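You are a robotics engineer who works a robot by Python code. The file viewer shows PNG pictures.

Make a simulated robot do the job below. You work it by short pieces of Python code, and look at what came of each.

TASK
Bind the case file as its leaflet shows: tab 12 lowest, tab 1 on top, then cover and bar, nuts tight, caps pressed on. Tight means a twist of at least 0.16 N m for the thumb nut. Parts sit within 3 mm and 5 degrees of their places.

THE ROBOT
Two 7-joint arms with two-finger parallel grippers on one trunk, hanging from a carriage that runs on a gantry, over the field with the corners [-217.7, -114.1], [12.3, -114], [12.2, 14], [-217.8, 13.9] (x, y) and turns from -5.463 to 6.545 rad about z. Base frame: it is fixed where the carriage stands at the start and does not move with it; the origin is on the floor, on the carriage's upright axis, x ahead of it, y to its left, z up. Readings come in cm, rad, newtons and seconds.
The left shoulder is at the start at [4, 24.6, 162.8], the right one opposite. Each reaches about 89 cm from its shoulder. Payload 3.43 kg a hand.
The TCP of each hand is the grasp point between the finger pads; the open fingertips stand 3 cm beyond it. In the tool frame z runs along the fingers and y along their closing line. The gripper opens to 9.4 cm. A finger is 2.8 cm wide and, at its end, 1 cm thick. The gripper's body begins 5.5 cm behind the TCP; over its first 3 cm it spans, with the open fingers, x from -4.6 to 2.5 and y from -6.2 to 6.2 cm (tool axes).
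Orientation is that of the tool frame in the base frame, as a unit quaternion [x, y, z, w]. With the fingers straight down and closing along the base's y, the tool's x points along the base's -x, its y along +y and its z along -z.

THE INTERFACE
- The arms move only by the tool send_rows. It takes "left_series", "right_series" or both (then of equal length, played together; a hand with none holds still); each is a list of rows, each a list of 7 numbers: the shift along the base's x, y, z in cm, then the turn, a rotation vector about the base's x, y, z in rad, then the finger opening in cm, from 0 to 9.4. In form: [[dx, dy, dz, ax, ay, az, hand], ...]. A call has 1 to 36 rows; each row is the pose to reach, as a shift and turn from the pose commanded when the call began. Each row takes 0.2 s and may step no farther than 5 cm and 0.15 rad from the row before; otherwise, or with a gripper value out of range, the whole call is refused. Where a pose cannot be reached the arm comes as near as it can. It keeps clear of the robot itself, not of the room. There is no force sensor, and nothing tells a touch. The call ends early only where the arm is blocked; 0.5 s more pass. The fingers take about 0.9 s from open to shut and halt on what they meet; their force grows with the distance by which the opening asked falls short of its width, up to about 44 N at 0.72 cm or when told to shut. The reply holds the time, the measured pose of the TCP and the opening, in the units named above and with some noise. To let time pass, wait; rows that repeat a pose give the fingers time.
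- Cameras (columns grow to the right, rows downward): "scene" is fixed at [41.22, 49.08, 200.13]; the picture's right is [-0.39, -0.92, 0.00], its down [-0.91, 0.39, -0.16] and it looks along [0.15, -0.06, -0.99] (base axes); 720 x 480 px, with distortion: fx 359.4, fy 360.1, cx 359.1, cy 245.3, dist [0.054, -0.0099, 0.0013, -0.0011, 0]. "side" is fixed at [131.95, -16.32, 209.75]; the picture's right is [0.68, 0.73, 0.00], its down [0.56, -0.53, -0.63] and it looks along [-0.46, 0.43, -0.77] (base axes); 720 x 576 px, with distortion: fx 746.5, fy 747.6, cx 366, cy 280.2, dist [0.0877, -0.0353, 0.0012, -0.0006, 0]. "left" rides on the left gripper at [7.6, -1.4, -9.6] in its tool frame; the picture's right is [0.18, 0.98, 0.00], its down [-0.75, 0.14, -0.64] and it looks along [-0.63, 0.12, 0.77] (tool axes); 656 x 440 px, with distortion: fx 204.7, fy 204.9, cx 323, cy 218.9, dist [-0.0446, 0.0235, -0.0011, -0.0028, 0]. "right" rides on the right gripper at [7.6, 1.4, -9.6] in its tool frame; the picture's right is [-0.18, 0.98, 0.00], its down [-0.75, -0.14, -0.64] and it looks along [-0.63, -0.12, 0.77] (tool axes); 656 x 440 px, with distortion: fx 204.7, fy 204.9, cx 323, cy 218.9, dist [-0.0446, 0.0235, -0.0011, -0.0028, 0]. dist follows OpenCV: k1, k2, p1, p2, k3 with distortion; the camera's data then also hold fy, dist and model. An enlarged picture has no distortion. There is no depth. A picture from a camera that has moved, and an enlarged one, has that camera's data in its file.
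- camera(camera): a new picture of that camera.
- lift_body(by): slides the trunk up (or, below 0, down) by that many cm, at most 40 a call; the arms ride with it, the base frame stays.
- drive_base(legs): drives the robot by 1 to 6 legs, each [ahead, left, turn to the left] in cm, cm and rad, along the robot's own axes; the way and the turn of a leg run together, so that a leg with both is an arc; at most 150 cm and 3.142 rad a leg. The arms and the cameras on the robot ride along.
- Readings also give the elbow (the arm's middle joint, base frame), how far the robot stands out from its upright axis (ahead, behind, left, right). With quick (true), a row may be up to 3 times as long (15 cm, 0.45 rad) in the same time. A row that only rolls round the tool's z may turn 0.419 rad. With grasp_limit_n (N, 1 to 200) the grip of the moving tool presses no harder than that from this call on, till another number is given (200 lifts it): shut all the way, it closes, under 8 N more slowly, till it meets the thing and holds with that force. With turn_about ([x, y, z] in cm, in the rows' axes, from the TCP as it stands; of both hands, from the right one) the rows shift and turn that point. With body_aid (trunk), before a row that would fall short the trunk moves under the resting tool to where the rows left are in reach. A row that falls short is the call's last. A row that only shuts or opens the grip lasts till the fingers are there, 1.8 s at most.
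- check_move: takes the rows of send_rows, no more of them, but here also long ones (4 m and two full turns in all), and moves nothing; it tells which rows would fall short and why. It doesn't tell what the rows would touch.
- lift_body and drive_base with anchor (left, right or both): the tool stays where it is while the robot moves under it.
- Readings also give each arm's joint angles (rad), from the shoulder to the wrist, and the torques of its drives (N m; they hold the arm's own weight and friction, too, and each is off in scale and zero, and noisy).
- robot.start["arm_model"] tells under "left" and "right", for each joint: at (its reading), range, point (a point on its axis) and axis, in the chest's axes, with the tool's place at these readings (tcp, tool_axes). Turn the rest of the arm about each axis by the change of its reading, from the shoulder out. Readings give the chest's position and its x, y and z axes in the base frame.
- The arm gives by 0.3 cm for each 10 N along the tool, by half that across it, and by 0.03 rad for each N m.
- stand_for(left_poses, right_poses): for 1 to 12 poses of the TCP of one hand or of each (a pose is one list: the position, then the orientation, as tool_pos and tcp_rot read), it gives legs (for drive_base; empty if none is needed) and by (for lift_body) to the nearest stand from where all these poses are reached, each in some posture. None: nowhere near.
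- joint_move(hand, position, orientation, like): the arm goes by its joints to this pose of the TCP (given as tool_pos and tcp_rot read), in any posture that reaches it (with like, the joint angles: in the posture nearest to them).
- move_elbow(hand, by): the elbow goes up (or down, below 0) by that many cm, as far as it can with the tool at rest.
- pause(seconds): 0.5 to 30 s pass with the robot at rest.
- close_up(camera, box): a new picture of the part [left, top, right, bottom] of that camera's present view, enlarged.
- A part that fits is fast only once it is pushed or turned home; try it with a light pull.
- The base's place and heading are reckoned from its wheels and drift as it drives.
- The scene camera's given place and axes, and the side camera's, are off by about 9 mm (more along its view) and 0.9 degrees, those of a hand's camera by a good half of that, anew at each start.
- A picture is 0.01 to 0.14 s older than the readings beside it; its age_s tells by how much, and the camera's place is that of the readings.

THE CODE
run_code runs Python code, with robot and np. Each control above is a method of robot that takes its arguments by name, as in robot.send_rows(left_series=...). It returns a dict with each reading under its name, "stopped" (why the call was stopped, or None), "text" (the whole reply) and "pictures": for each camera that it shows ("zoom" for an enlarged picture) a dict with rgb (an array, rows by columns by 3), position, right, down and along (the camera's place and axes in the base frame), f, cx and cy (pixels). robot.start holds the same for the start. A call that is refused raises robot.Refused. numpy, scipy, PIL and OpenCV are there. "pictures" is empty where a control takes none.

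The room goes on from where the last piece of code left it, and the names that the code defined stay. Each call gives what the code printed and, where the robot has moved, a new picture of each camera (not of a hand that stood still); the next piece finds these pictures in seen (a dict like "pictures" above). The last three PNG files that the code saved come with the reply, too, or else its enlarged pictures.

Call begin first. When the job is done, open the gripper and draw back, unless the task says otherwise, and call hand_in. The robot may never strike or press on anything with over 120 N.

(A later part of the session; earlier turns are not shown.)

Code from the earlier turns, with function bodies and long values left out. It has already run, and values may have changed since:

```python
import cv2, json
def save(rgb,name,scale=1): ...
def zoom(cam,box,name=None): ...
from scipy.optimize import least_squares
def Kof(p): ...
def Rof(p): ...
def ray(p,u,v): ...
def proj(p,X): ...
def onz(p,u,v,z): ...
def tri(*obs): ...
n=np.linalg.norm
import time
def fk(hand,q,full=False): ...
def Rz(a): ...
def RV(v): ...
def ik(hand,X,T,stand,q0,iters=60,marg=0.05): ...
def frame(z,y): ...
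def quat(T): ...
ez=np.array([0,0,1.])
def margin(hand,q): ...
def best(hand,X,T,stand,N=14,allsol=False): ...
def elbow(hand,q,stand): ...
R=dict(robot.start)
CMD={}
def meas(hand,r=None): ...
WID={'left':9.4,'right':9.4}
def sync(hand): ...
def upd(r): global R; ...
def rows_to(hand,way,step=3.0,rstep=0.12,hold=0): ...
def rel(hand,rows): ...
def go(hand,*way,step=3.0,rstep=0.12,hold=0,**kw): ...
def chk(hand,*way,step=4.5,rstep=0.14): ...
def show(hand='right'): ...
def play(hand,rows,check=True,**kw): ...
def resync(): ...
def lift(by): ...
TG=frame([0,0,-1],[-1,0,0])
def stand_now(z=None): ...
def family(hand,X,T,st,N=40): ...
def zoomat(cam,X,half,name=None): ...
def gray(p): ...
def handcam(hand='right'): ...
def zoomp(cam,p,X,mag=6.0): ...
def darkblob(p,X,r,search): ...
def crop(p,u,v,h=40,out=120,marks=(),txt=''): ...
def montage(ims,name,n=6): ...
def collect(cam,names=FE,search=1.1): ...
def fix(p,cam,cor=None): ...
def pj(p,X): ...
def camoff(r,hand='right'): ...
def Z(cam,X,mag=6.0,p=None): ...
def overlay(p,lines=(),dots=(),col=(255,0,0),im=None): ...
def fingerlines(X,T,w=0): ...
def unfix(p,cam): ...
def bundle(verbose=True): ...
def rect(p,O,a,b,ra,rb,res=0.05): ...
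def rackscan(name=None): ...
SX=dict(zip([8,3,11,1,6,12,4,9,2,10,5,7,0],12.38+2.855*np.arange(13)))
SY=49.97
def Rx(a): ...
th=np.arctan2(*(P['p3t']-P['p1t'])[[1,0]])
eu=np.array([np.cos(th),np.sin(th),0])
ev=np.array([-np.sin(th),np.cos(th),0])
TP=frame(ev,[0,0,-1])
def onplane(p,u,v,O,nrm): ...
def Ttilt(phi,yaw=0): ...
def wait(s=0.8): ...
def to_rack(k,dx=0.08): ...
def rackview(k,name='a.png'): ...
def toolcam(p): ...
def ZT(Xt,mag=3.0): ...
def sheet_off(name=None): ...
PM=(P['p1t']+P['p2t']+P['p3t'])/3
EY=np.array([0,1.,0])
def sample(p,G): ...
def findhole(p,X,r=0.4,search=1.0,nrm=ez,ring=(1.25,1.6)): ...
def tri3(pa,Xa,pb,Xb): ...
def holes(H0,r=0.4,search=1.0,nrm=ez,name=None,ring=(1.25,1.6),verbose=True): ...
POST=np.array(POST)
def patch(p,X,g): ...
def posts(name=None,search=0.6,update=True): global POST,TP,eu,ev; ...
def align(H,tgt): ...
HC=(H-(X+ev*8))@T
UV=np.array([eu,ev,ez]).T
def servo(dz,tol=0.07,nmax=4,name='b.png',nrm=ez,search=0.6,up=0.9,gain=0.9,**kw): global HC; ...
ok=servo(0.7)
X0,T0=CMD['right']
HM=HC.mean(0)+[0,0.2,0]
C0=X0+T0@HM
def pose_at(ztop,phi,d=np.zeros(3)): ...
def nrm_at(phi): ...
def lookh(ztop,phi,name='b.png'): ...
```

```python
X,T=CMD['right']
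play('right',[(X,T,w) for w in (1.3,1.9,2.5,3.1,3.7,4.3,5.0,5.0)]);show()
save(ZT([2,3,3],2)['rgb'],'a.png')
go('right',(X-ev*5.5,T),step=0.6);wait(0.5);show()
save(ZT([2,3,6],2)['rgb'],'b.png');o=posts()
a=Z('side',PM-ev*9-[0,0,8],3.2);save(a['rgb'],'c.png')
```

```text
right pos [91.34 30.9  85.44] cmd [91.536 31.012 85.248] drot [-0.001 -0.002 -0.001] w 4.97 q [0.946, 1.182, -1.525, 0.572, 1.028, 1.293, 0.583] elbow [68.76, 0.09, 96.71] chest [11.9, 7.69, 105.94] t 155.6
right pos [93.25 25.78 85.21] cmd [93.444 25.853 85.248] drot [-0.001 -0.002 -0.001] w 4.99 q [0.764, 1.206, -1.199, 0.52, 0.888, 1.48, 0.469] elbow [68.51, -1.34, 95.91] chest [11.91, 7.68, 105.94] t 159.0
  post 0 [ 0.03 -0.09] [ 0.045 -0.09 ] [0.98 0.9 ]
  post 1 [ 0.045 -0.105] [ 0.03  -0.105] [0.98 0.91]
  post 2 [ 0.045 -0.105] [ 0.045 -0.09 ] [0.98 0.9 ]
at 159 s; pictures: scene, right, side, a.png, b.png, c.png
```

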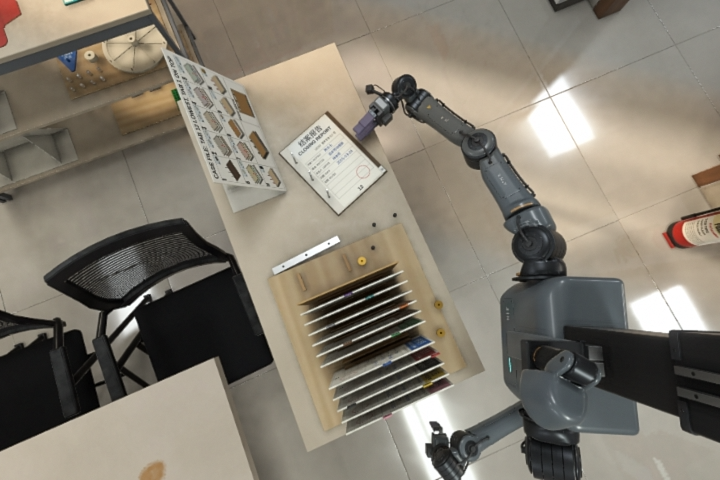

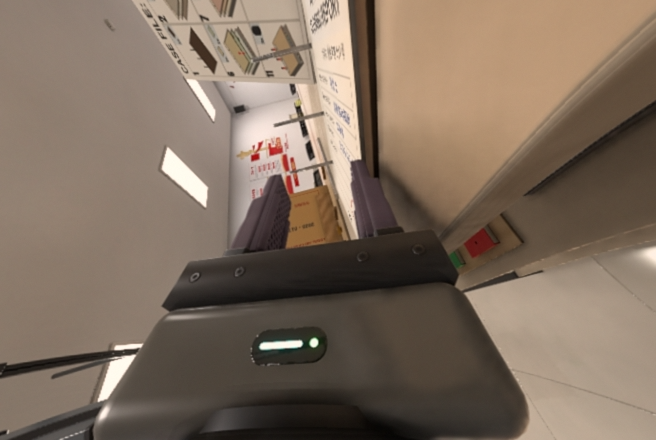

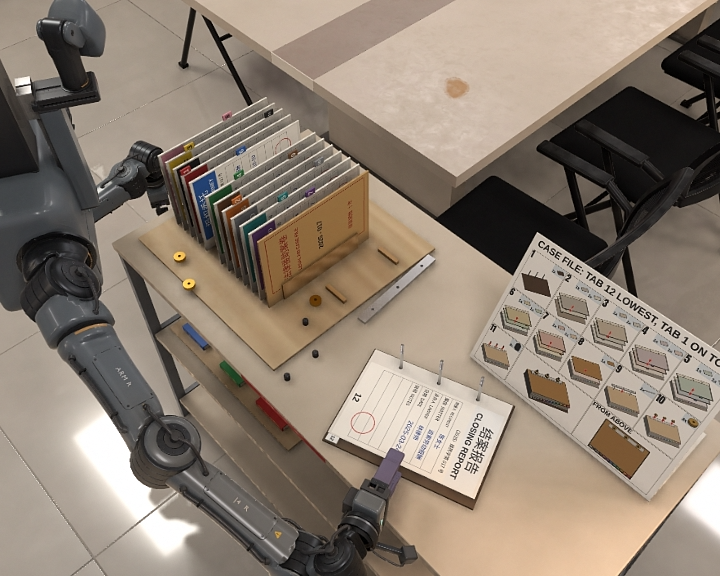

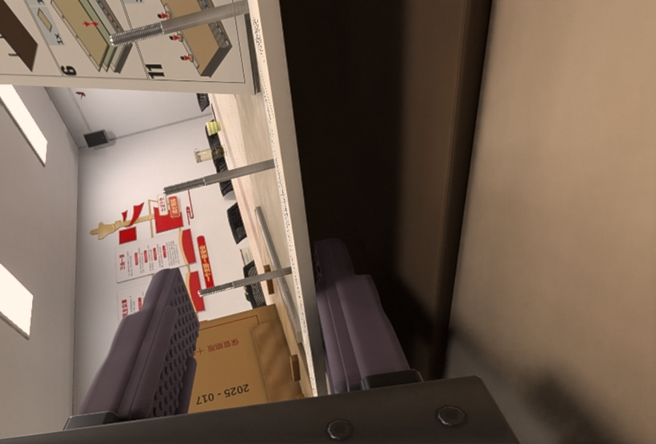

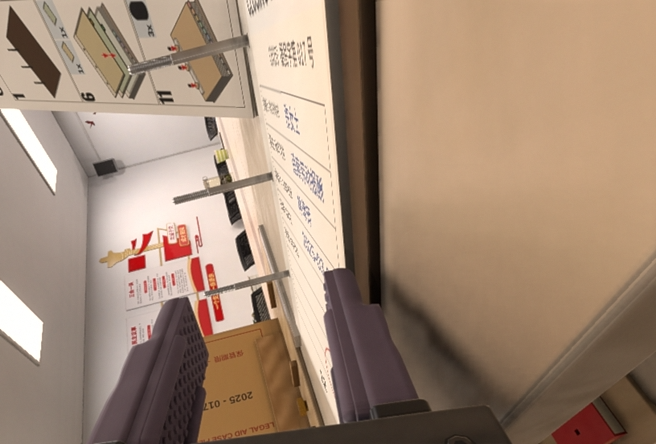

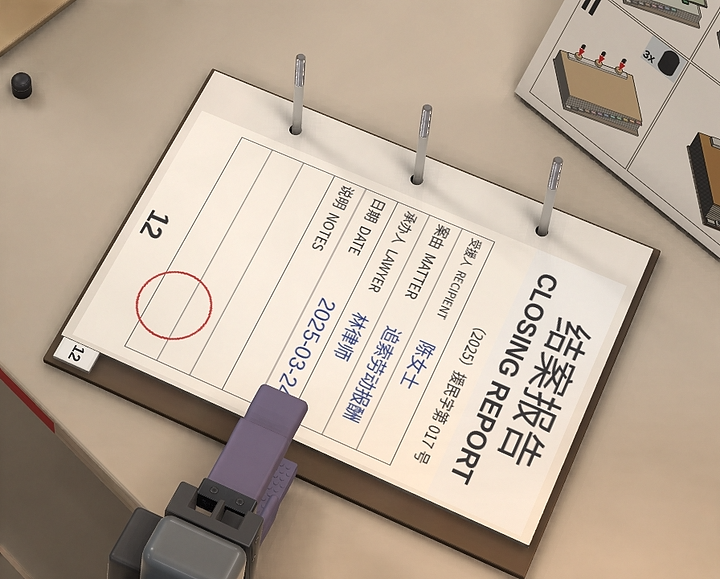

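```python
def update_posts(name=None):
    global POST,eu,ev,TP,UV,PM,th
    import io,contextlib
    with contextlib.redirect_stdout(io.StringIO()): o=posts(name)
    A=[];B=[]
    for i,(f,q) in enumerate(o):
        for Y,qq in zip(f,q):
            if qq>0.8:A.append(POST[i,:2]);B.append(Y[:2])
    A=np.array(A);B=np.array(B);c=POST.mean(0)[:2]
    if len(A)<4:print([q for f,q in o]);raise RuntimeError('posts not seen')
    s=least_squares(lambda x:((A-c)@Rz(x[2])[:2,:2].T+c+x[:2]-B).ravel(),[0,0,0],loss='cauchy',f_scale=0.03)
    print('posts shift',s.x,'res %.3f'%np.abs(s.fun).max(),'n',len(A))
    if np.abs(s.fun).max()>0.08:raise RuntimeError('posts inconsistent')
    POST[:,:2]=(POST[:,:2]-c)@Rz(s.x[2])[:2,:2].T+c+s.x[:2]
    d=POST[2]-POST[0];th=np.arctan2(d[1],d[0]);eu=np.array([np.cos(th),np.sin(th),0]);ev=np.array([-np.sin(th),np.cos(th),0])
    UV=np.array([eu,ev,ez]).T;TP=frame(ev,[0,0,-1]);PM=POST.mean(0)
def fetch(k):
    global HC
    to_rack(k,0.15);update_posts()
    x=CMD['right'][0][0]
    c,nn,e=sheet_off();print('off',c,nn,e)
    if nn<15 or abs(c[0])>0.7 or abs(c[1])>0.04 or e>0.03:raise RuntimeError('sheet not where expected')
    x-=c[0];go('right',([x,SY,105.5],TG),([x,SY,103.2],TG),step=1.2);wait(0.5)
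    c,nn,e=sheet_off();print('off',c,nn,e)
    if nn<15 or abs(c[0])>0.4:raise RuntimeError('sheet not centred')
    x-=0.6*c[0];go('right',([x,SY,101.2],TG),step=1.0);wait(0.5)
    go('right',(None,None,0.0),hold=2);print('width',R['right_width'])
    if not 0.3<R['right_width']<0.95:raise RuntimeError('grip')
    go('right',([x,SY,110],TG),step=1.5)
    go('right',([x,SY+4,131.5],Rx(0.4)@TG),step=2,rstep=0.06)
    XP=PM-ev*18.7
    go('right',([max(62,x+22),55,137],Rx(0.9)@TG),([XP[0],XP[1],151],TP),step=2.5,rstep=0.08);wait(0.5)
    lift(106-R['chest position'][2]);wait(0.5);show()
    X,T=meas('right');H=holes(X+np.array([[-8.15,0.6,18.8],[0.15,0.6,18.8],[8.45,0.6,18.8]])@T.T,search=1.1,name='b.png')
    X,T=CMD['right'];HC=(H-X)@T;print(HC.ravel(),n(H[0]-H[1]),n(H[2]-H[1]))
    save(Z('side',PM-ev*9+[0,0,4],3.2)['rgb'],'a.png')
update_posts()
E=lookh(80.6,-0.04,'c.png')
fetch(11)
```

```text
posts shift [ 0.037 -0.098 -0.001] res 0.013 n 6
  hole [85.07  47.899 80.735] [0.03, 0.03] r 0.400 0.402 q 0.69 0.56
  hole [92.869 50.802 80.726] [0.03, 0.03] r 0.400 0.402 q 0.75 0.56
holes err [-0.019 -0.092  0.149 -0.03  -0.087  0.135 -0.037 -0.074  0.126]
posts shift [ 0.005 -0.005  0.001] res 0.016 n 6
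off [-0.003 -0.006] 35 0.0046653271543528815
off [-0.061 -0.005] 34 0.004335351704089378
right hand would fall short: row 3 (row 3: the arm would meet the robot's body; short by 0.6 cm and 0.0 rad; the last pose is in reach with the trunk moved by -5.0 cm; with body_aid the robot looks for a place from which the rows are in reach)
Traceback (most recent call last):
  File "code40", line 39, in <module>
    fetch(11)
    ~~~~~^^^^
  File "code40", line 26, in fetch
    x-=0.6*c[0];go('right',([x,SY,101.2],TG),step=1.0);wait(0.5)
                ~~^^^^^^^^^^^^^^^^^^^^^^^^^^^^^^^^^^^^
  File "code8", line 37, in go
    def go(hand,*way,step=3.0,rstep=0.12,hold=0,**kw): return play(hand,rows_to(hand,way,step,rstep,hold),**kw)
                                                              ~~~~^^^^^^^^^^^^^^^^^^^^^^^^^^^^^^^^^^^^^^^^^^^^^
  File "code9", line 7, in play
    if 'short' in t: print(t); raise RuntimeError('check failed')
                               ^^^^^^^^^^^^^^^^^^^^^^^^^^^^^^^^^^
RuntimeError: check failed
at 178 s; pictures: scene, right, left, side, c.png
```

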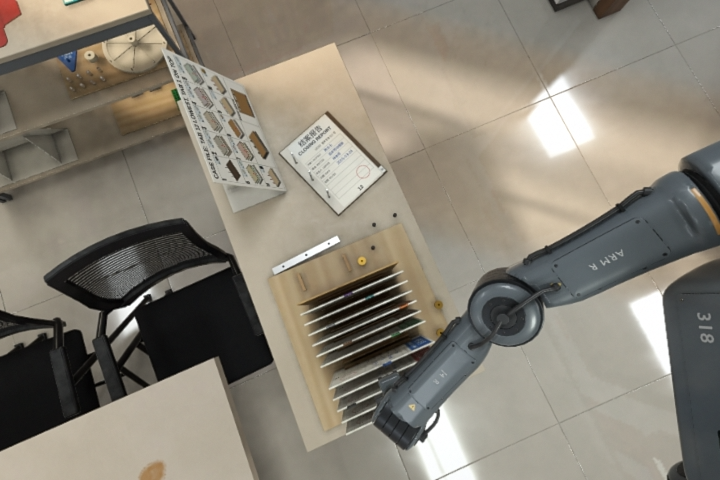

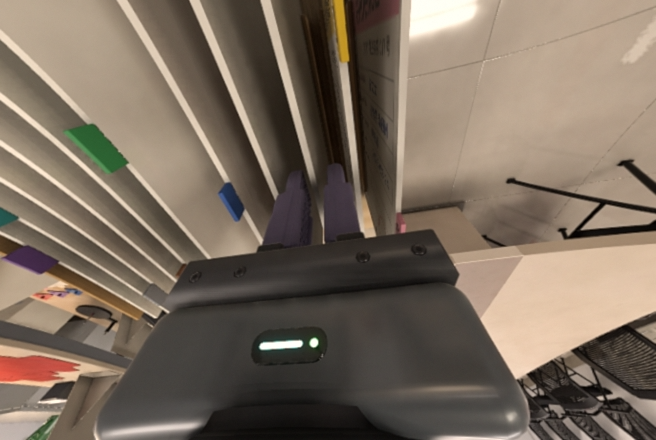

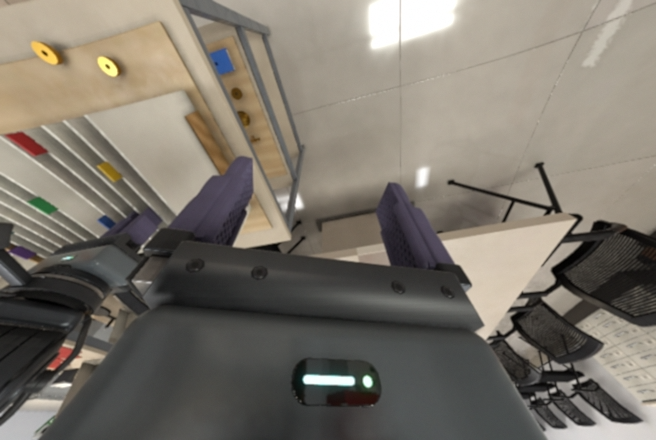

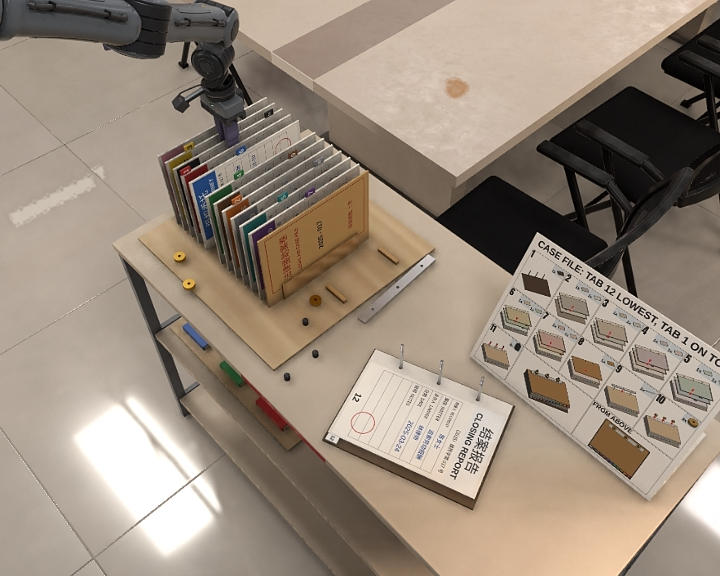

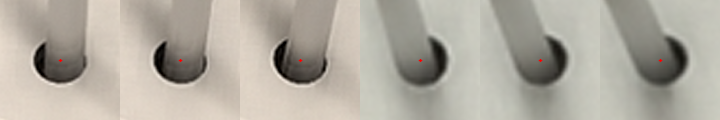

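```python
def to_rack(k,dx=0.15):
    x=SX[k]+dx
    go('right',([91.6,29,R['chest position'][2]-12],TP,1.7))
    lift(162.7-R['chest position'][2])
    go('right',([max(62,x+22),55,136],Rx(0.9)@TG),([x,SY+4,128],Rx(0.4)@TG),([x,SY,117],TG,1.7),step=4,rstep=0.14)
    lift(-9);wait()
def pick(k):
    x=CMD['right'][0][0]
    c,nn,e=sheet_off();print('off',c,nn,round(e,3))
    if nn<15 or abs(c[0])>0.7 or abs(c[1])>0.04 or e>0.03:raise RuntimeError('sheet not where expected')
    x-=c[0];go('right',([x,SY,105.5],TG),([x,SY,103.2],TG),step=1.2);wait(0.5)
    c,nn,e=sheet_off();print('off',c,nn,round(e,3))
    if nn<15 or abs(c[0])>0.4:raise RuntimeError('sheet not centred')
    x-=0.6*c[0];go('right',([x,SY,101.2],TG),step=1.0);wait(0.5)
    go('right',(None,None,0.0),hold=2);print('width',R['right_width'],R['right_joint angles'])
    if not 0.3<R['right_width']<0.95:raise RuntimeError('grip')
    go('right',([x,SY,109],TG),step=1.5)
    lift(162.7-R['chest position'][2])
def carry():
    x=CMD['right'][0][0]
    go('right',([x,SY+4,131.5],Rx(0.4)@TG),step=2,rstep=0.06)
    XP=PM-ev*18.7
    go('right',([max(62,x+22),55,137],Rx(0.9)@TG),([XP[0],XP[1],151],TP),step=2.5,rstep=0.08);wait(0.5)
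    lift(106-R['chest position'][2]);wait(0.5);show()
def firstlook():
    global HC
    X,T=meas('right');H=holes(X+np.array([[-8.15,0.6,18.8],[0.15,0.6,18.8],[8.45,0.6,18.8]])@T.T,search=1.1,name='b.png',verbose=False)
    X,T=CMD['right'];HC=(H-X)@T;print('HC',HC.ravel(),n(H[0]-H[1]).round(3),n(H[2]-H[1]).round(3))
    save(Z('side',PM-ev*9+[0,0,4],3.2)['rgb'],'a.png')
def fetch(k):
    to_rack(k);update_posts();pick(k);carry();firstlook()
X,T=CMD['right'];go('right',([X[0],SY,108],TG),([X[0],SY,117],TG),step=2);lift(-9);wait()
pick(11);carry();firstlook()
```

```text
off [-0.106 -0.005] 35 0.004
off [-0.004 -0.006] 34 0.005
width 0.8 [1.101, -0.262, -1.813, 0.887, -1.196, -0.281, 2.295]
right pos [91.46 30.18 94.1 ] cmd [91.59  30.455 94.07 ] drot [-0.     0.001 -0.002] w 0.8 q [0.969, 1.309, -1.4, 0.766, 0.993, 1.243, 0.623] elbow [69.19, -3.04, 100.13] chest [11.92, 7.61, 106.09] t 211.6
HC [-8.472  0.345 18.297 -0.142  0.375 18.277  8.182  0.408 18.256] 8.33 8.323
at 212 s; pictures: scene, right, left, side, b.png, a.png
```

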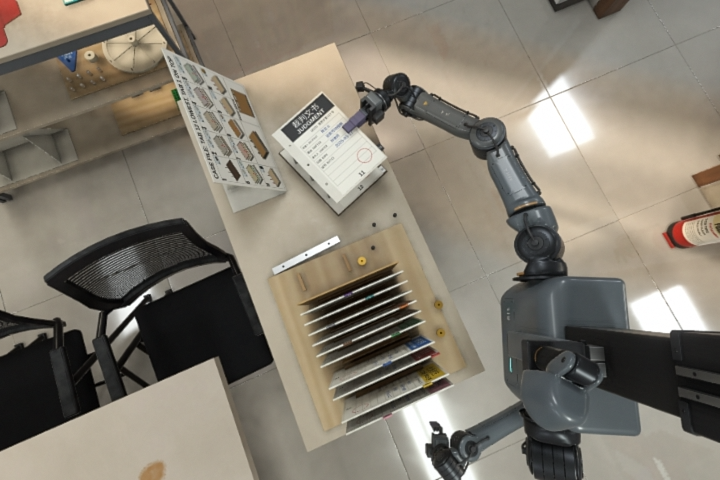

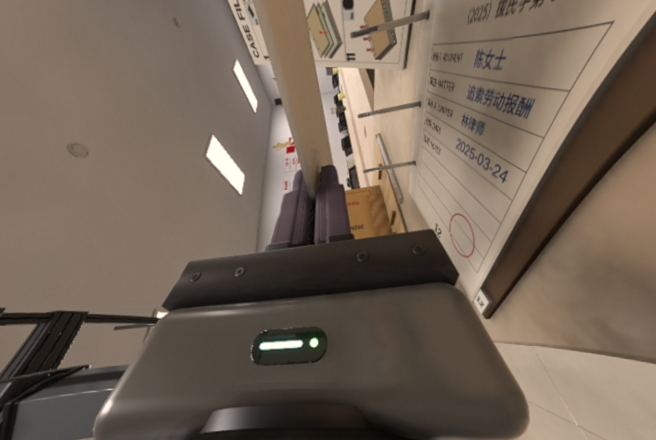

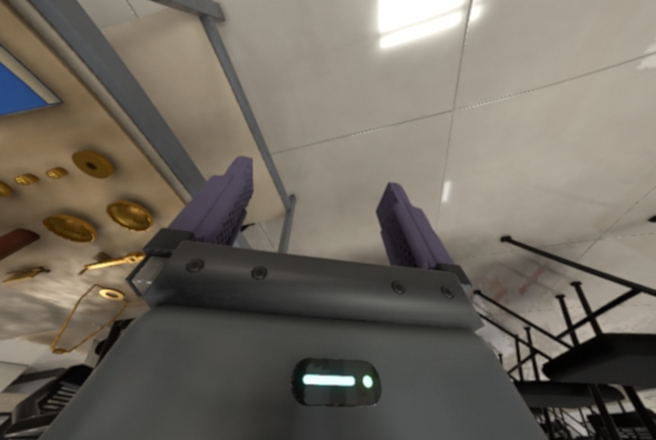

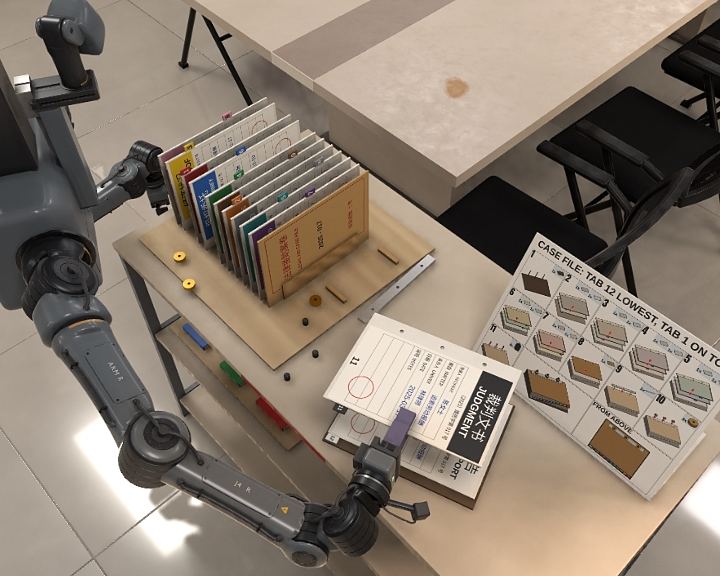

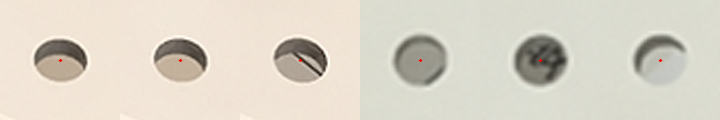

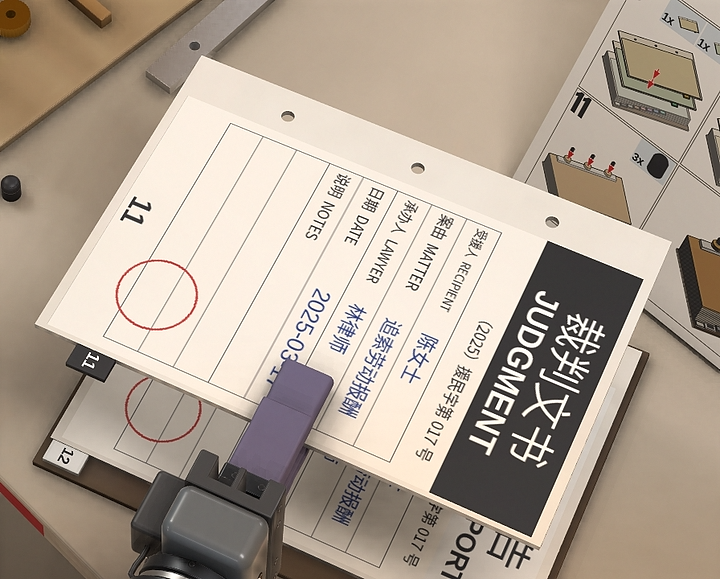

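```python
import inspect
def findhole(p,X,r=0.388,search=1.0,nrm=ez,ring=(1.25,1.6),thr=22):
    a=np.cross(EY,nrm);a/=n(a);b=np.cross(nrm,a)
    g=np.arange(-search-2*r,search+2*r,0.025);G=X+g[None,:,None]*a+g[:,None,None]*b
    im=sample(p,G);rr=np.hypot(g[None,:],g[:,None])
    k=np.arange(-int(ring[1]*r/0.025)-1,int(ring[1]*r/0.025)+2)*0.025;kr=np.hypot(k[None],k[:,None])
    ki=(kr<r).astype(np.float32);ko=((kr>ring[0]*r*0.9)&(kr<ring[1]*r)).astype(np.float32);ki/=ki.sum();ko/=ko.sum()
    mo=cv2.filter2D(im,-1,ko);vo=cv2.filter2D(im*im,-1,ko)-mo**2
    di=cv2.filter2D(im*im,-1,ki)-2*mo*cv2.filter2D(im,-1,ki)+mo**2
    sc_=np.sqrt(np.maximum(di.sum(2),0))-1.5*np.sqrt(np.maximum(vo.sum(2),0));sc_[rr>search]=-1e9
    i,j=np.unravel_index(sc_.argmax(),sc_.shape);C=G[i,j]
    an=np.linspace(0,2*np.pi,48,endpoint=False);D=np.cos(an)[:,None]*a+np.sin(an)[:,None]*b
    rs=np.arange(0.3*r,ring[1]*r+0.005,0.01);rad=r
    for it in range(3):
        pr=sample(p,C+rs[None,:,None]*D[:,None,:]);bg=np.median(pr[:,rs>ring[0]*r],axis=1,keepdims=True)
        bg=np.median(bg,axis=0,keepdims=True)*0.5+bg*0.5
        d=np.linalg.norm(pr-bg,axis=2);E=[]
        for t in range(48):
            idx=np.where((d[t]>thr)&(pr[t].sum(1)<bg[t].sum()+10))[0];idx=idx[rs[idx]<1.35*r]
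            if not len(idx):continue
            j=idx[-1];lv=d[t,max(j-9,0):j+1].max()*0.5;jj=np.where(d[t,:min(j+2,len(rs)-1)]>lv)[0][-1]
            e=rs[jj]+0.01*np.clip((d[t,jj]-lv)/(d[t,jj]-d[t,jj+1]+1e-6),0,1);E.append([e*np.cos(an[t]),e*np.sin(an[t])])
        E=np.array(E)
        if len(E)<12:return None
        cand=np.stack(np.meshgrid(np.arange(-.2,.201,.01),np.arange(-.2,.201,.01)),-1).reshape(-1,2)
        c0=cand[np.exp(-((np.linalg.norm(E[None]-cand[:,None],axis=2)-r)/0.02)**2).sum(1).argmax()]
        s=least_squares(lambda c:np.hypot(E[:,0]-c[0],E[:,1]-c[1])-r,c0,loss='cauchy',f_scale=0.015)
        C=C+s.x[0]*a+s.x[1]*b;rad=r+np.median(s.fun)
        if n(s.x)<0.02:break
    return C,rad,np.mean(np.abs(s.fun)<0.03)*len(E)/48
def holes(H0,r=0.388,search=1.0,nrm=ez,name=None,ring=(1.25,1.6),verbose=True,thr=22):
    c=np.mean(H0,0);pa=Z('side',c,6);pb=Z('scene',c,6);out=[];ims=[];ims2=[]
    for X in H0:
        fa=findhole(pa,X,r,search,nrm,ring,thr);fb=findhole(pb,X,r,search,nrm,ring,thr)
        if fa is None or fb is None:
            for p_,L in ((pa,ims),(pb,ims2)): L.append(crop(p_,*pj(p_,X)[0],1.5*p_['f']/pj(p_,X)[1],120))
            out.append([np.nan]*3);continue
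        Y,e=tri3(pa,fa[0],pb,fb[0]);out.append(Y)
        if verbose or min(fa[2],fb[2])<0.4 or e[0]>0.06:print('  hole',Y,e,'r %.3f %.3f q %.2f %.2f'%(fa[1],fb[1],fa[2],fb[2]))
        for p_,f,L in ((pa,fa,ims),(pb,fb,ims2)):
            uv,d=pj(p_,f[0]);L.append(crop(p_,*uv,0.9*p_['f']/d,120,[uv]))
    if name:montage(ims+ims2,name,6)
    return np.array(out)
ZS=80.73
def thread():
    global X0,T0,HM,C0
    if not servo(0.7):raise RuntimeError('servo')
    X,T=CMD['right'];go('right',(X-[0,0,1.5],T),step=0.3);wait(0.5)
    X0,T0=CMD['right'];HM=HC.mean(0)+[0,0.2,0];C0=X0+T0@HM
    E=lookh(PM[2]-0.8,0.0)
    if not np.abs(E[:,2]).max()<0.3:raise RuntimeError('not threaded')
def lower():
    zt=ZS+1.3;zT=max(85.2,ZS+3.4);phi=0
    while pose_at(zt,phi)[0][2]<zT:phi+=0.002
    zm=(PM[2]-0.8+zt)/2
    go('right',pose_at(zm,phi*0.3),pose_at(zt,phi),step=0.5,rstep=0.02);wait(0.5)
    print('phi %.3f'%phi);E=lookh(zt,phi)
    if not np.abs(E[:,2]).max()<0.35:raise RuntimeError('sheet hangs')
def release(back=5.5):
    global ZS
    X,T=CMD['right'];w=float(np.clip(2*(X[2]-ZS-2.4),1.8,5.0))
    play('right',[(X,T,a) for a in np.linspace(1.3,w,int((w-1.3)/0.5)+1)]+[(X,T,w)])
    go('right',(X-ev*(back+max(0,18.7-HM[2])),T),step=0.6);wait(0.5)
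    update_posts()
    E=lookh(ZS+0.4,-0.04,'c.png');z=ZS+0.4+np.nanmedian(E[:,2]);print('stack top',z,'rise',z-ZS)
    if not abs(z-ZS-0.4)<0.15:raise RuntimeError('stack height')
    ZS=z
thread();lower();release()
save(Z('side',PM-ev*9-[0,0,7],3.2)['rgb'],'a.png')
```

```text
err u,v,z [ 0.005  0.09  -0.061  0.002  0.07  -0.048 -0.005  0.06  -0.035]
 err u,v,z [ 0.054 -0.022  0.035  0.053 -0.041  0.048  0.042 -0.053  0.062]
  hole [92.923 50.802 88.044] [0.02, 0.02] r 0.400 0.401 q 0.65 0.40
holes err [ 0.018 -0.056 -0.016  0.019 -0.081 -0.002  0.011 -0.092  0.007]
phi 0.154
holes err [-0.008 -0.028 -0.054 -0.016 -0.002 -0.073 -0.023  0.03  -0.079]
posts shift [-0.002 -0.022  0.   ] res 0.012 n 6
holes err [ 0.005 -0.091  0.005  0.004 -0.089 -0.004 -0.002 -0.074 -0.009]
stack top 81.12593042207608 rise 0.3959304220760771
at 226 s; pictures: scene, right, side, b.png, c.png, a.png
```

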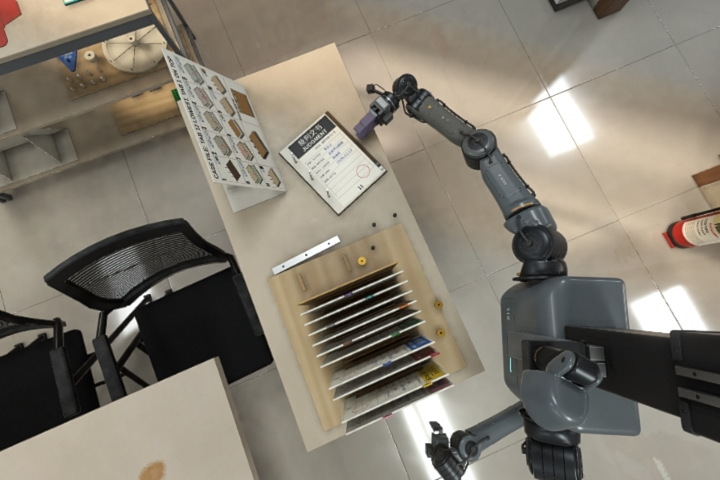

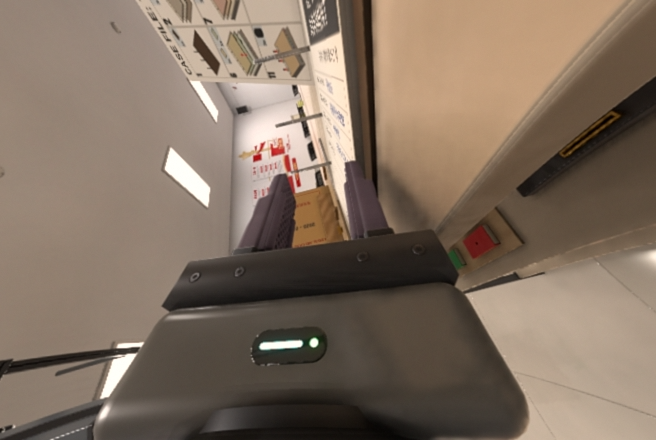

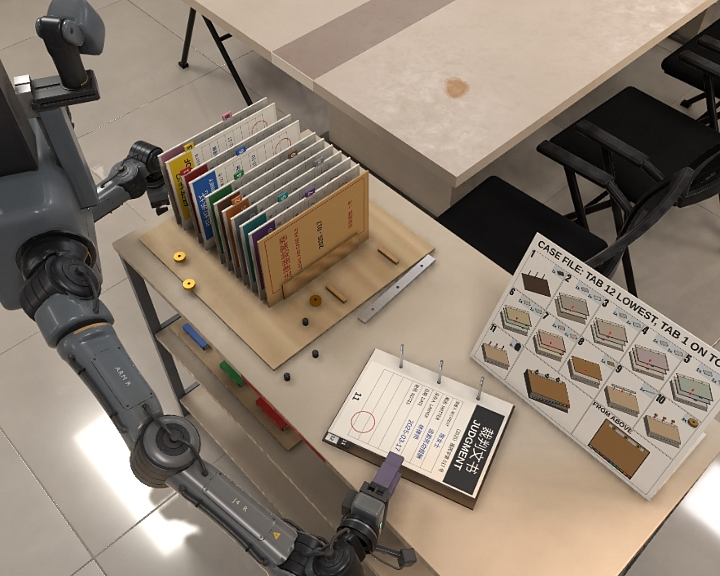

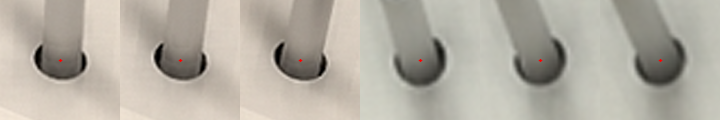

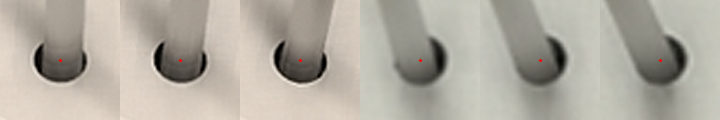

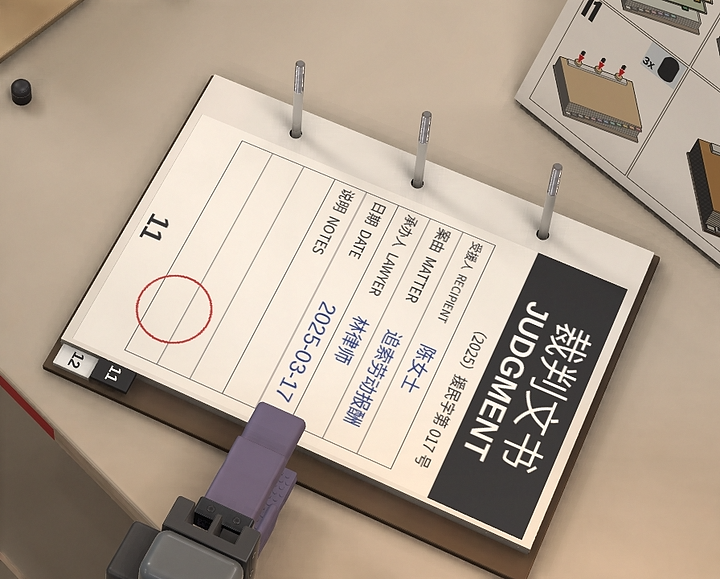

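```python
t0=time.time();fetch(10);print(time.time()-t0)
```

```text
posts shift [0. 0. 0.] res 0.000 n 6
off [ 0.101 -0.003] 35 0.005
off [-0.067 -0.003] 34 0.005
width 0.79 [1.173, 0.185, -1.782, 1.121, -1.143, -0.234, 2.072]
right pos [91.52 30.11 94.21] cmd [91.591 30.434 94.38 ] drot [ 0.    -0.001 -0.002] w 0.8 q [0.979, 1.311, -1.408, 0.761, 1.002, 1.246, 0.63] elbow [69.41, -2.7, 100.17] chest [11.93, 7.68, 106.33] t 270.1
HC [-8.5    0.627 18.404 -0.172  0.625 18.366  8.154  0.619 18.33 ] 8.328 8.326
35.15876507759094
at 270 s; pictures: scene, right, side, b.png, a.png
```

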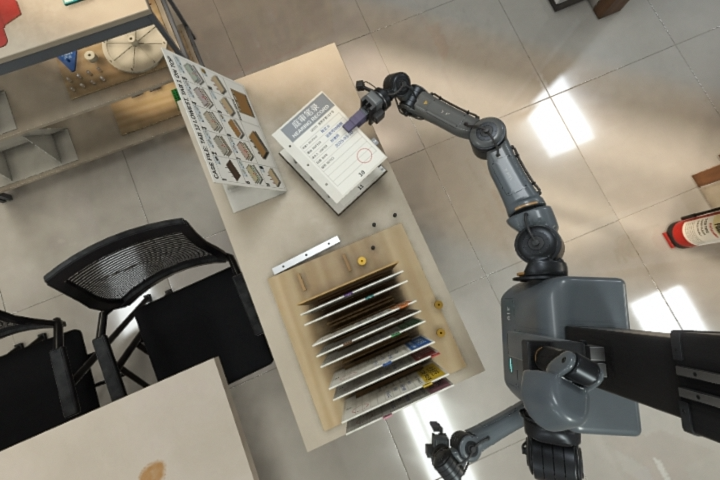

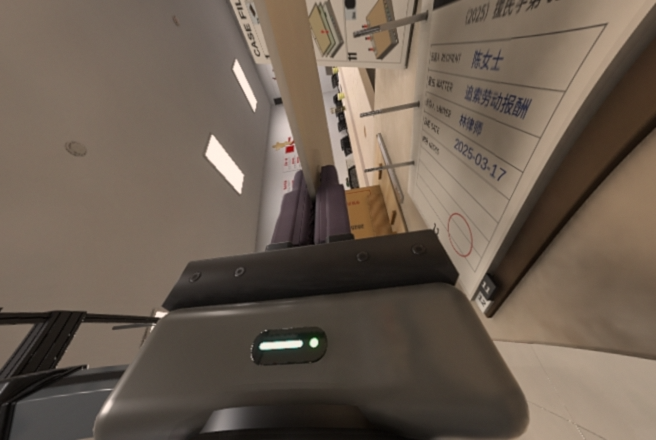

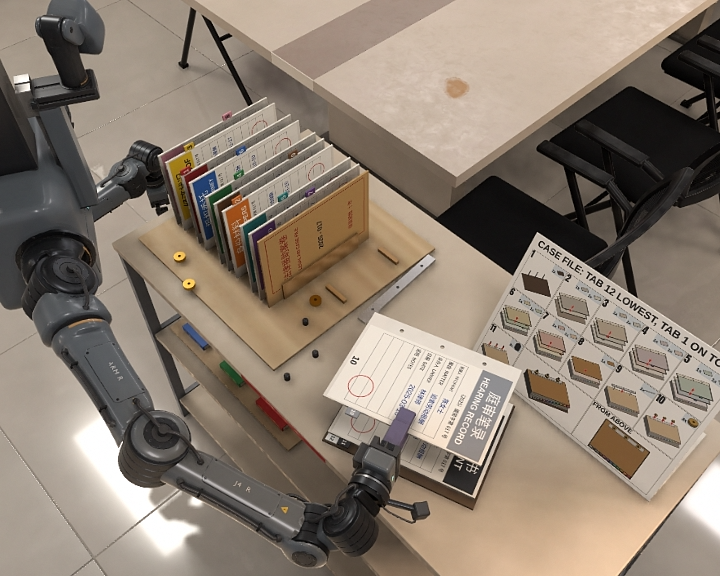

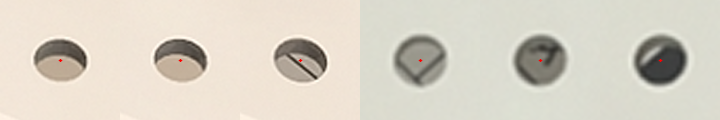

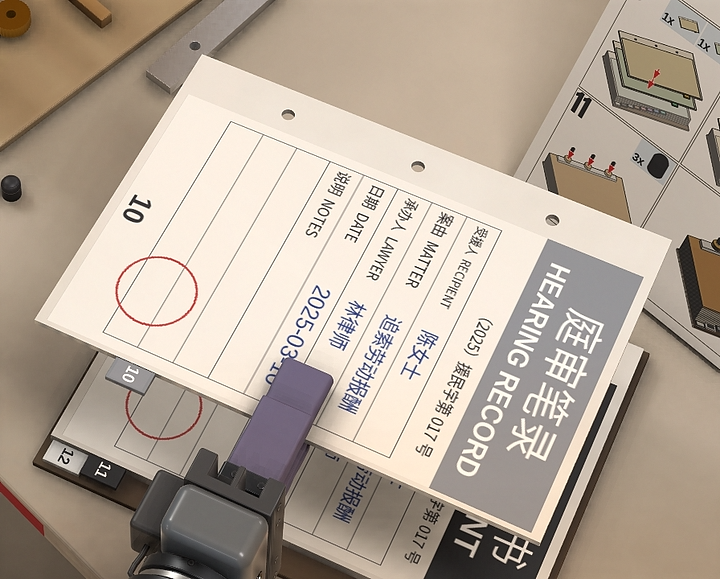

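```python
_lift=lift
def lift(by):
    _lift(by)
    d=meas('right')[0][2]-CMD['right'][0][2]
    if abs(d)>0.3: CMD['right']=(CMD['right'][0]+[0,0,d],CMD['right'][1]);print('resync z',round(d,2))
def firstlook():
    global HC
    X,T=meas('right');H=holes(X+np.array([[-8.3,0.5,18.6],[0.0,0.5,18.6],[8.3,0.5,18.6]])@T.T,search=1.1,name='b.png',verbose=False)
    X,T=CMD['right'];HC=(H-X)@T;print('HC',HC.ravel(),n(H[0]-H[1]).round(3),n(H[2]-H[1]).round(3))
    if not abs(n(H[0]-H[2])-16.655)<0.1:raise RuntimeError('holes')
def lay(back=5.5):
    thread();lower();release(back)
    save(Z('side',PM-ev*9-[0,0,6],3.2)['rgb'],'a.png',0.7)
lay();fetch(9)
```

```text
err u,v,z [0.134 0.171 0.005 0.131 0.13  0.003 0.125 0.101 0.002]
 err u,v,z [-0.021 -0.06   0.054 -0.025 -0.03   0.001 -0.03   0.015 -0.056]
holes err [-0.06  -0.049  0.087 -0.065 -0.011  0.014 -0.073  0.023 -0.029]
phi 0.118
holes err [-0.001 -0.032  0.088 -0.004 -0.006  0.056 -0.006  0.015  0.061]
posts shift [0. 0. 0.] res 0.000 n 6
holes err [ 0.025 -0.09  -0.003  0.029 -0.091 -0.     0.023 -0.08  -0.001]
stack top 81.52468884667717 rise 0.398758424601084
posts shift [0. 0. 0.] res 0.000 n 6
off [-0.008 -0.005] 35 0.004
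off [ 0.013 -0.005] 34 0.004
width 0.79 [1.162, 0.08, -1.81, 1.112, -1.143, -0.248, 2.169]
right pos [91.58 30.27 94.35] cmd [91.591 30.434 94.41 ] drot [-0.003 -0.001 -0.003] w 0.79 q [1.009, 1.307, -1.45, 0.754, 1.026, 1.237, 0.656] elbow [69.32, -2.96, 99.96] chest [11.84, 7.65, 106.14] t 329.6
HC [-8.457  0.61  18.507 -0.131  0.609 18.428  8.197  0.612 18.354] 8.326 8.329
at 330 s; pictures: scene, side, c.png, a.png, b.png
```

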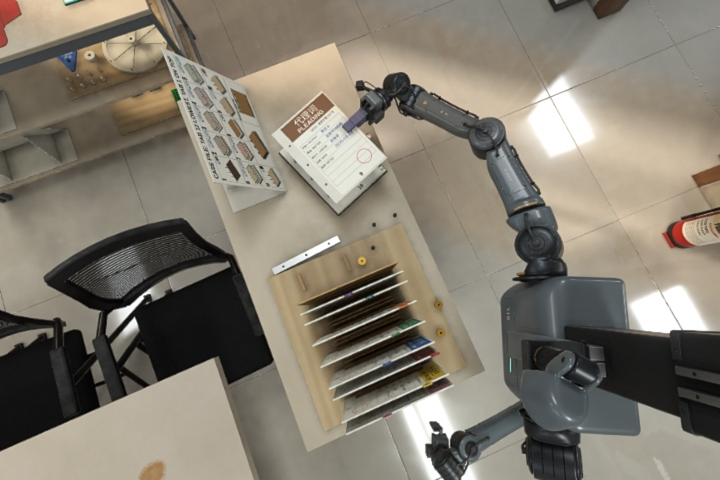

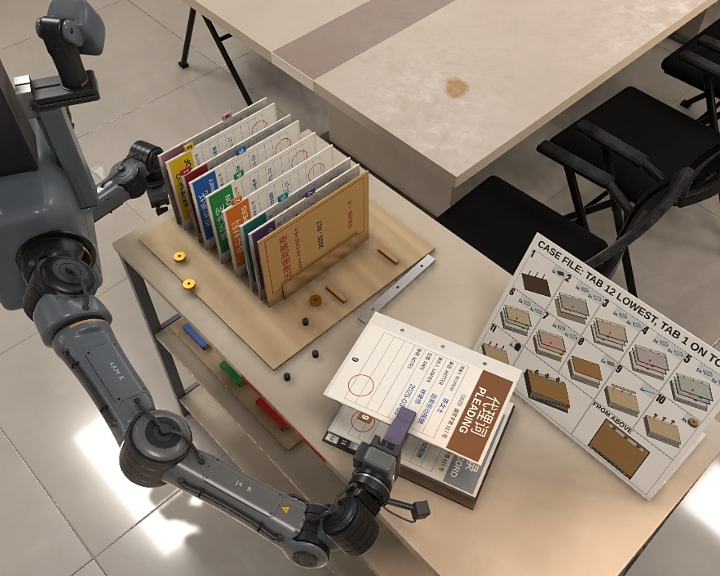

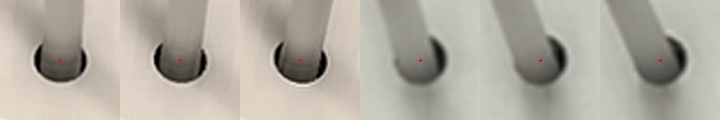

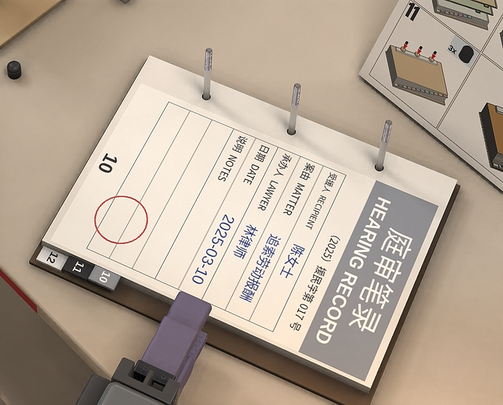

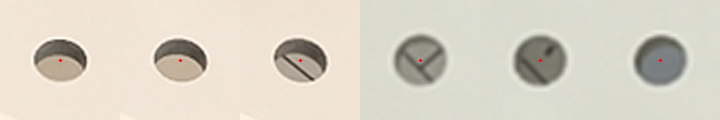

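```python
lay();fetch(8)
```

```text
err u,v,z [-0.006  0.     0.131 -0.01  -0.001  0.119 -0.017  0.009  0.107]
holes err [-0.034 -0.005  0.108 -0.039 -0.002  0.091 -0.046  0.006  0.079]
phi 0.104
holes err [ 0.     0.007 -0.088 -0.003  0.009 -0.121 -0.013  0.017 -0.151]
posts shift [0. 0. 0.] res 0.000 n 6
holes err [-0.017 -0.087  0.004 -0.02  -0.085 -0.002 -0.027 -0.071 -0.009]
stack top 81.92259914086218 rise 0.3979102941850101
posts shift [0.002 0.    0.   ] res 0.012 n 6
off [-0.029 -0.009] 35 0.005
off [-0.036 -0.009] 34 0.005
width 0.79 [0.972, -0.412, -1.618, 0.658, -1.232, -0.482, 2.145]
right pos [91.5  30.35 94.  ] cmd [91.595 30.435 94.16 ] drot [ 0.    -0.    -0.001] w 0.79 q [0.986, 1.29, -1.415, 0.731, 1.031, 1.253, 0.661] elbow [69.0, -2.22, 99.51] chest [11.81, 7.66, 105.95] t 389.9
HC [-8.395  0.509 18.497 -0.072  0.521 18.496  8.253  0.52  18.488] 8.323 8.326
at 390 s; pictures: scene, right, side, c.png, a.png, b.png
```

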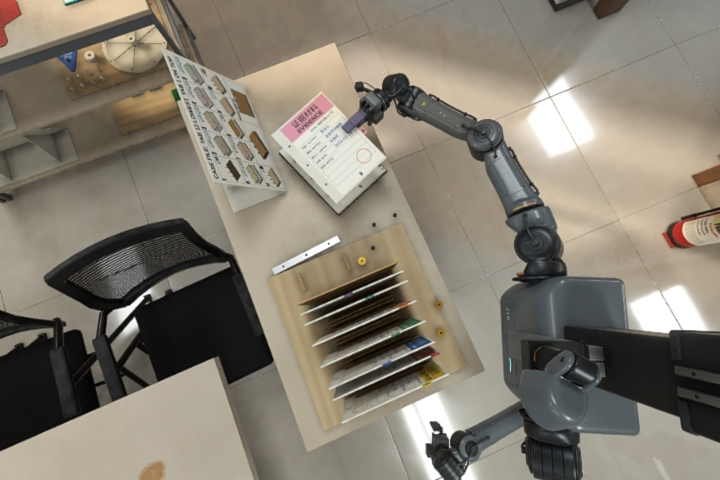

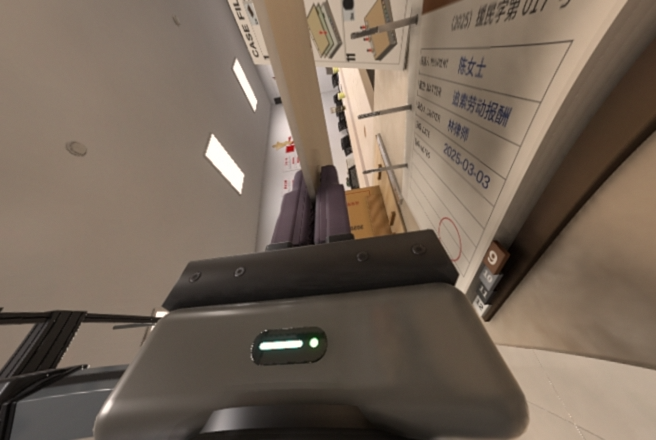

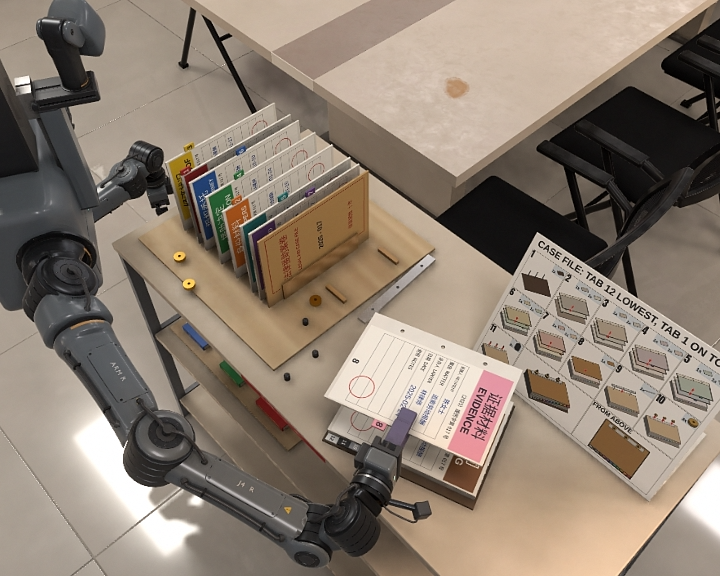

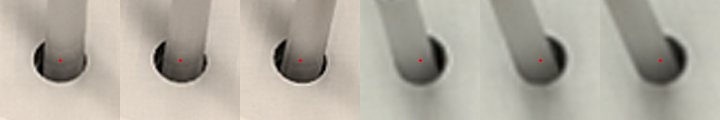

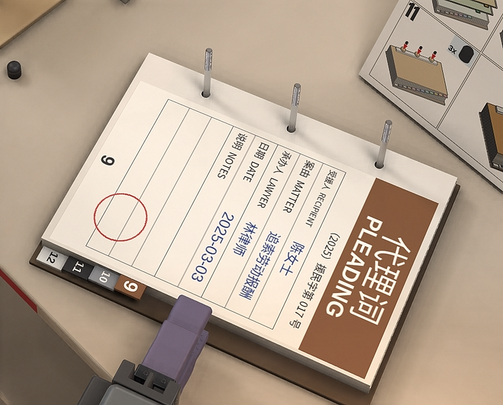

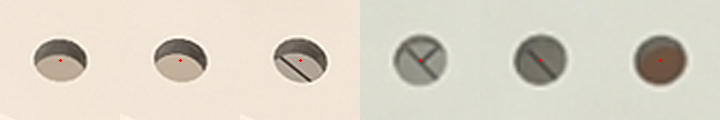

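```python
lay();fetch(7)
```

```text
err u,v,z [ 0.001 -0.063  0.    -0.001 -0.071 -0.008 -0.008 -0.067 -0.018]
 err u,v,z [-0.044  0.035 -0.049 -0.045  0.027 -0.054 -0.053  0.03  -0.063]
holes err [-0.081  0.034 -0.034 -0.085  0.03  -0.055 -0.097  0.034 -0.06 ]
phi 0.084
holes err [-0.071  0.061 -0.083 -0.071  0.067 -0.085 -0.079  0.083 -0.08 ]
posts shift [0.    0.002 0.   ] res 0.009 n 6
holes err [-0.087 -0.085 -0.015 -0.088 -0.085 -0.014 -0.091 -0.08  -0.012]
stack top 82.30836270208646 rise 0.38576356122428024
posts shift [0. 0. 0.] res 0.000 n 6
off [ 0.155 -0.006] 35 0.005
off [ 0. -0.] 34 0.0
width 0.79 [1.232, 0.251, -1.887, 1.1, -1.07, -0.115, 2.016]
right pos [91.68 30.22 94.02] cmd [91.602 30.44  94.12 ] drot [-0.006 -0.001 -0.001] w 0.79 q [0.99, 1.295, -1.412, 0.735, 1.011, 1.258, 0.649] elbow [69.28, -2.47, 99.74] chest [11.94, 7.55, 105.85] t 446.2
HC [-8.328  0.291 18.377 -0.     0.299 18.388  8.326  0.3   18.398] 8.328 8.327
at 446 s; pictures: scene, side, c.png, a.png, b.png
```

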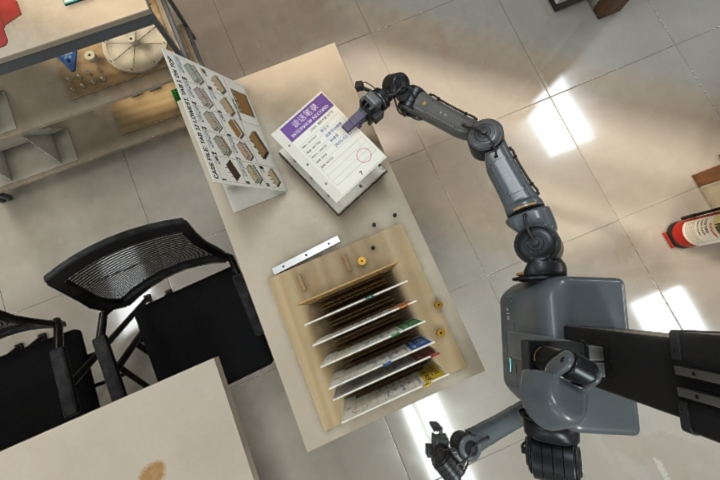

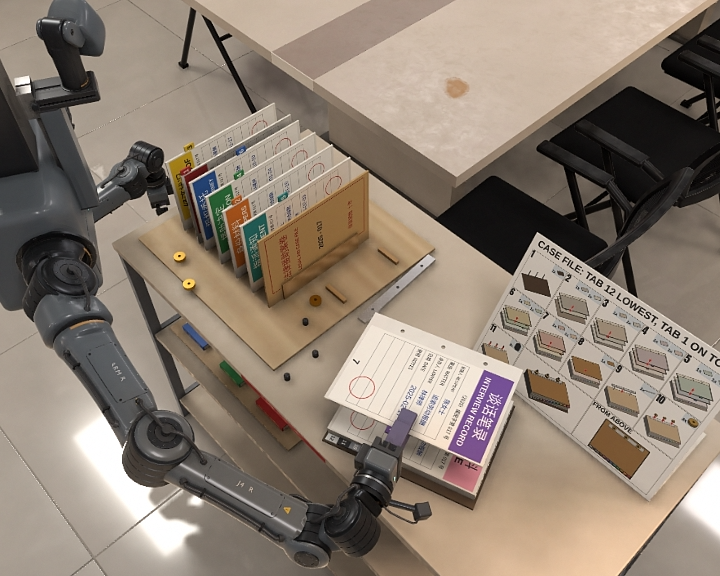

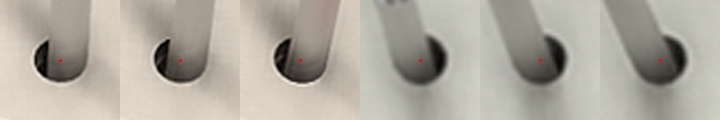

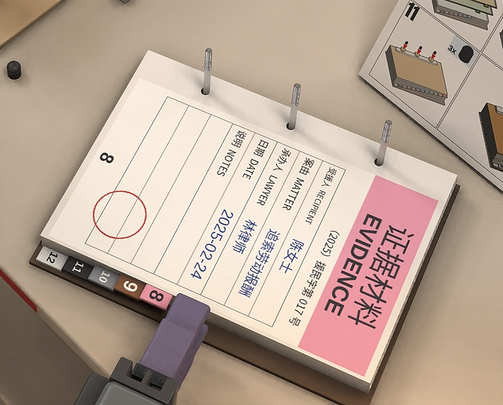

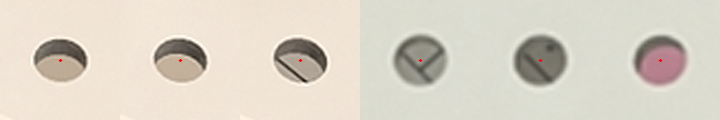

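```python
lay(6.3);fetch(6)
```

```text
err u,v,z [-0.076 -0.019 -0.001 -0.081 -0.012 -0.014 -0.089  0.008 -0.027]
 err u,v,z [-0.03  -0.018  0.04  -0.033 -0.009  0.029 -0.038  0.011  0.018]
holes err [ 0.044  0.06  -0.02   0.041  0.072 -0.045  0.031  0.086 -0.058]
phi 0.100
holes err [ 0.012  0.004 -0.093  0.013  0.014 -0.067  0.012  0.03  -0.037]
posts shift [0. 0. 0.] res 0.000 n 6
holes err [ 0.008 -0.084  0.003  0.011 -0.086  0.     0.007 -0.079  0.   ]
stack top 82.7087864554662 rise 0.4004237533797408
posts shift [0. 0. 0.] res 0.000 n 6
off [ 0.156 -0.012] 35 0.005
off [ 0.11  -0.006] 34 0.005
width 0.79 [1.161, -0.122, -1.859, 1.019, -1.159, -0.229, 2.297]
right pos [91.73 30.34 94.36] cmd [91.602 30.44  94.2  ] drot [-0.001  0.003 -0.001] w 0.8 q [0.981, 1.285, -1.393, 0.719, 1.021, 1.271, 0.665] elbow [69.39, -2.43, 99.22] chest [11.9, 7.68, 106.07] t 506.4
HC [-8.103  0.034 18.484  0.222  0.084 18.481  8.545  0.128 18.475] 8.325 8.324
at 506 s; pictures: scene, side, c.png, a.png, b.png
```

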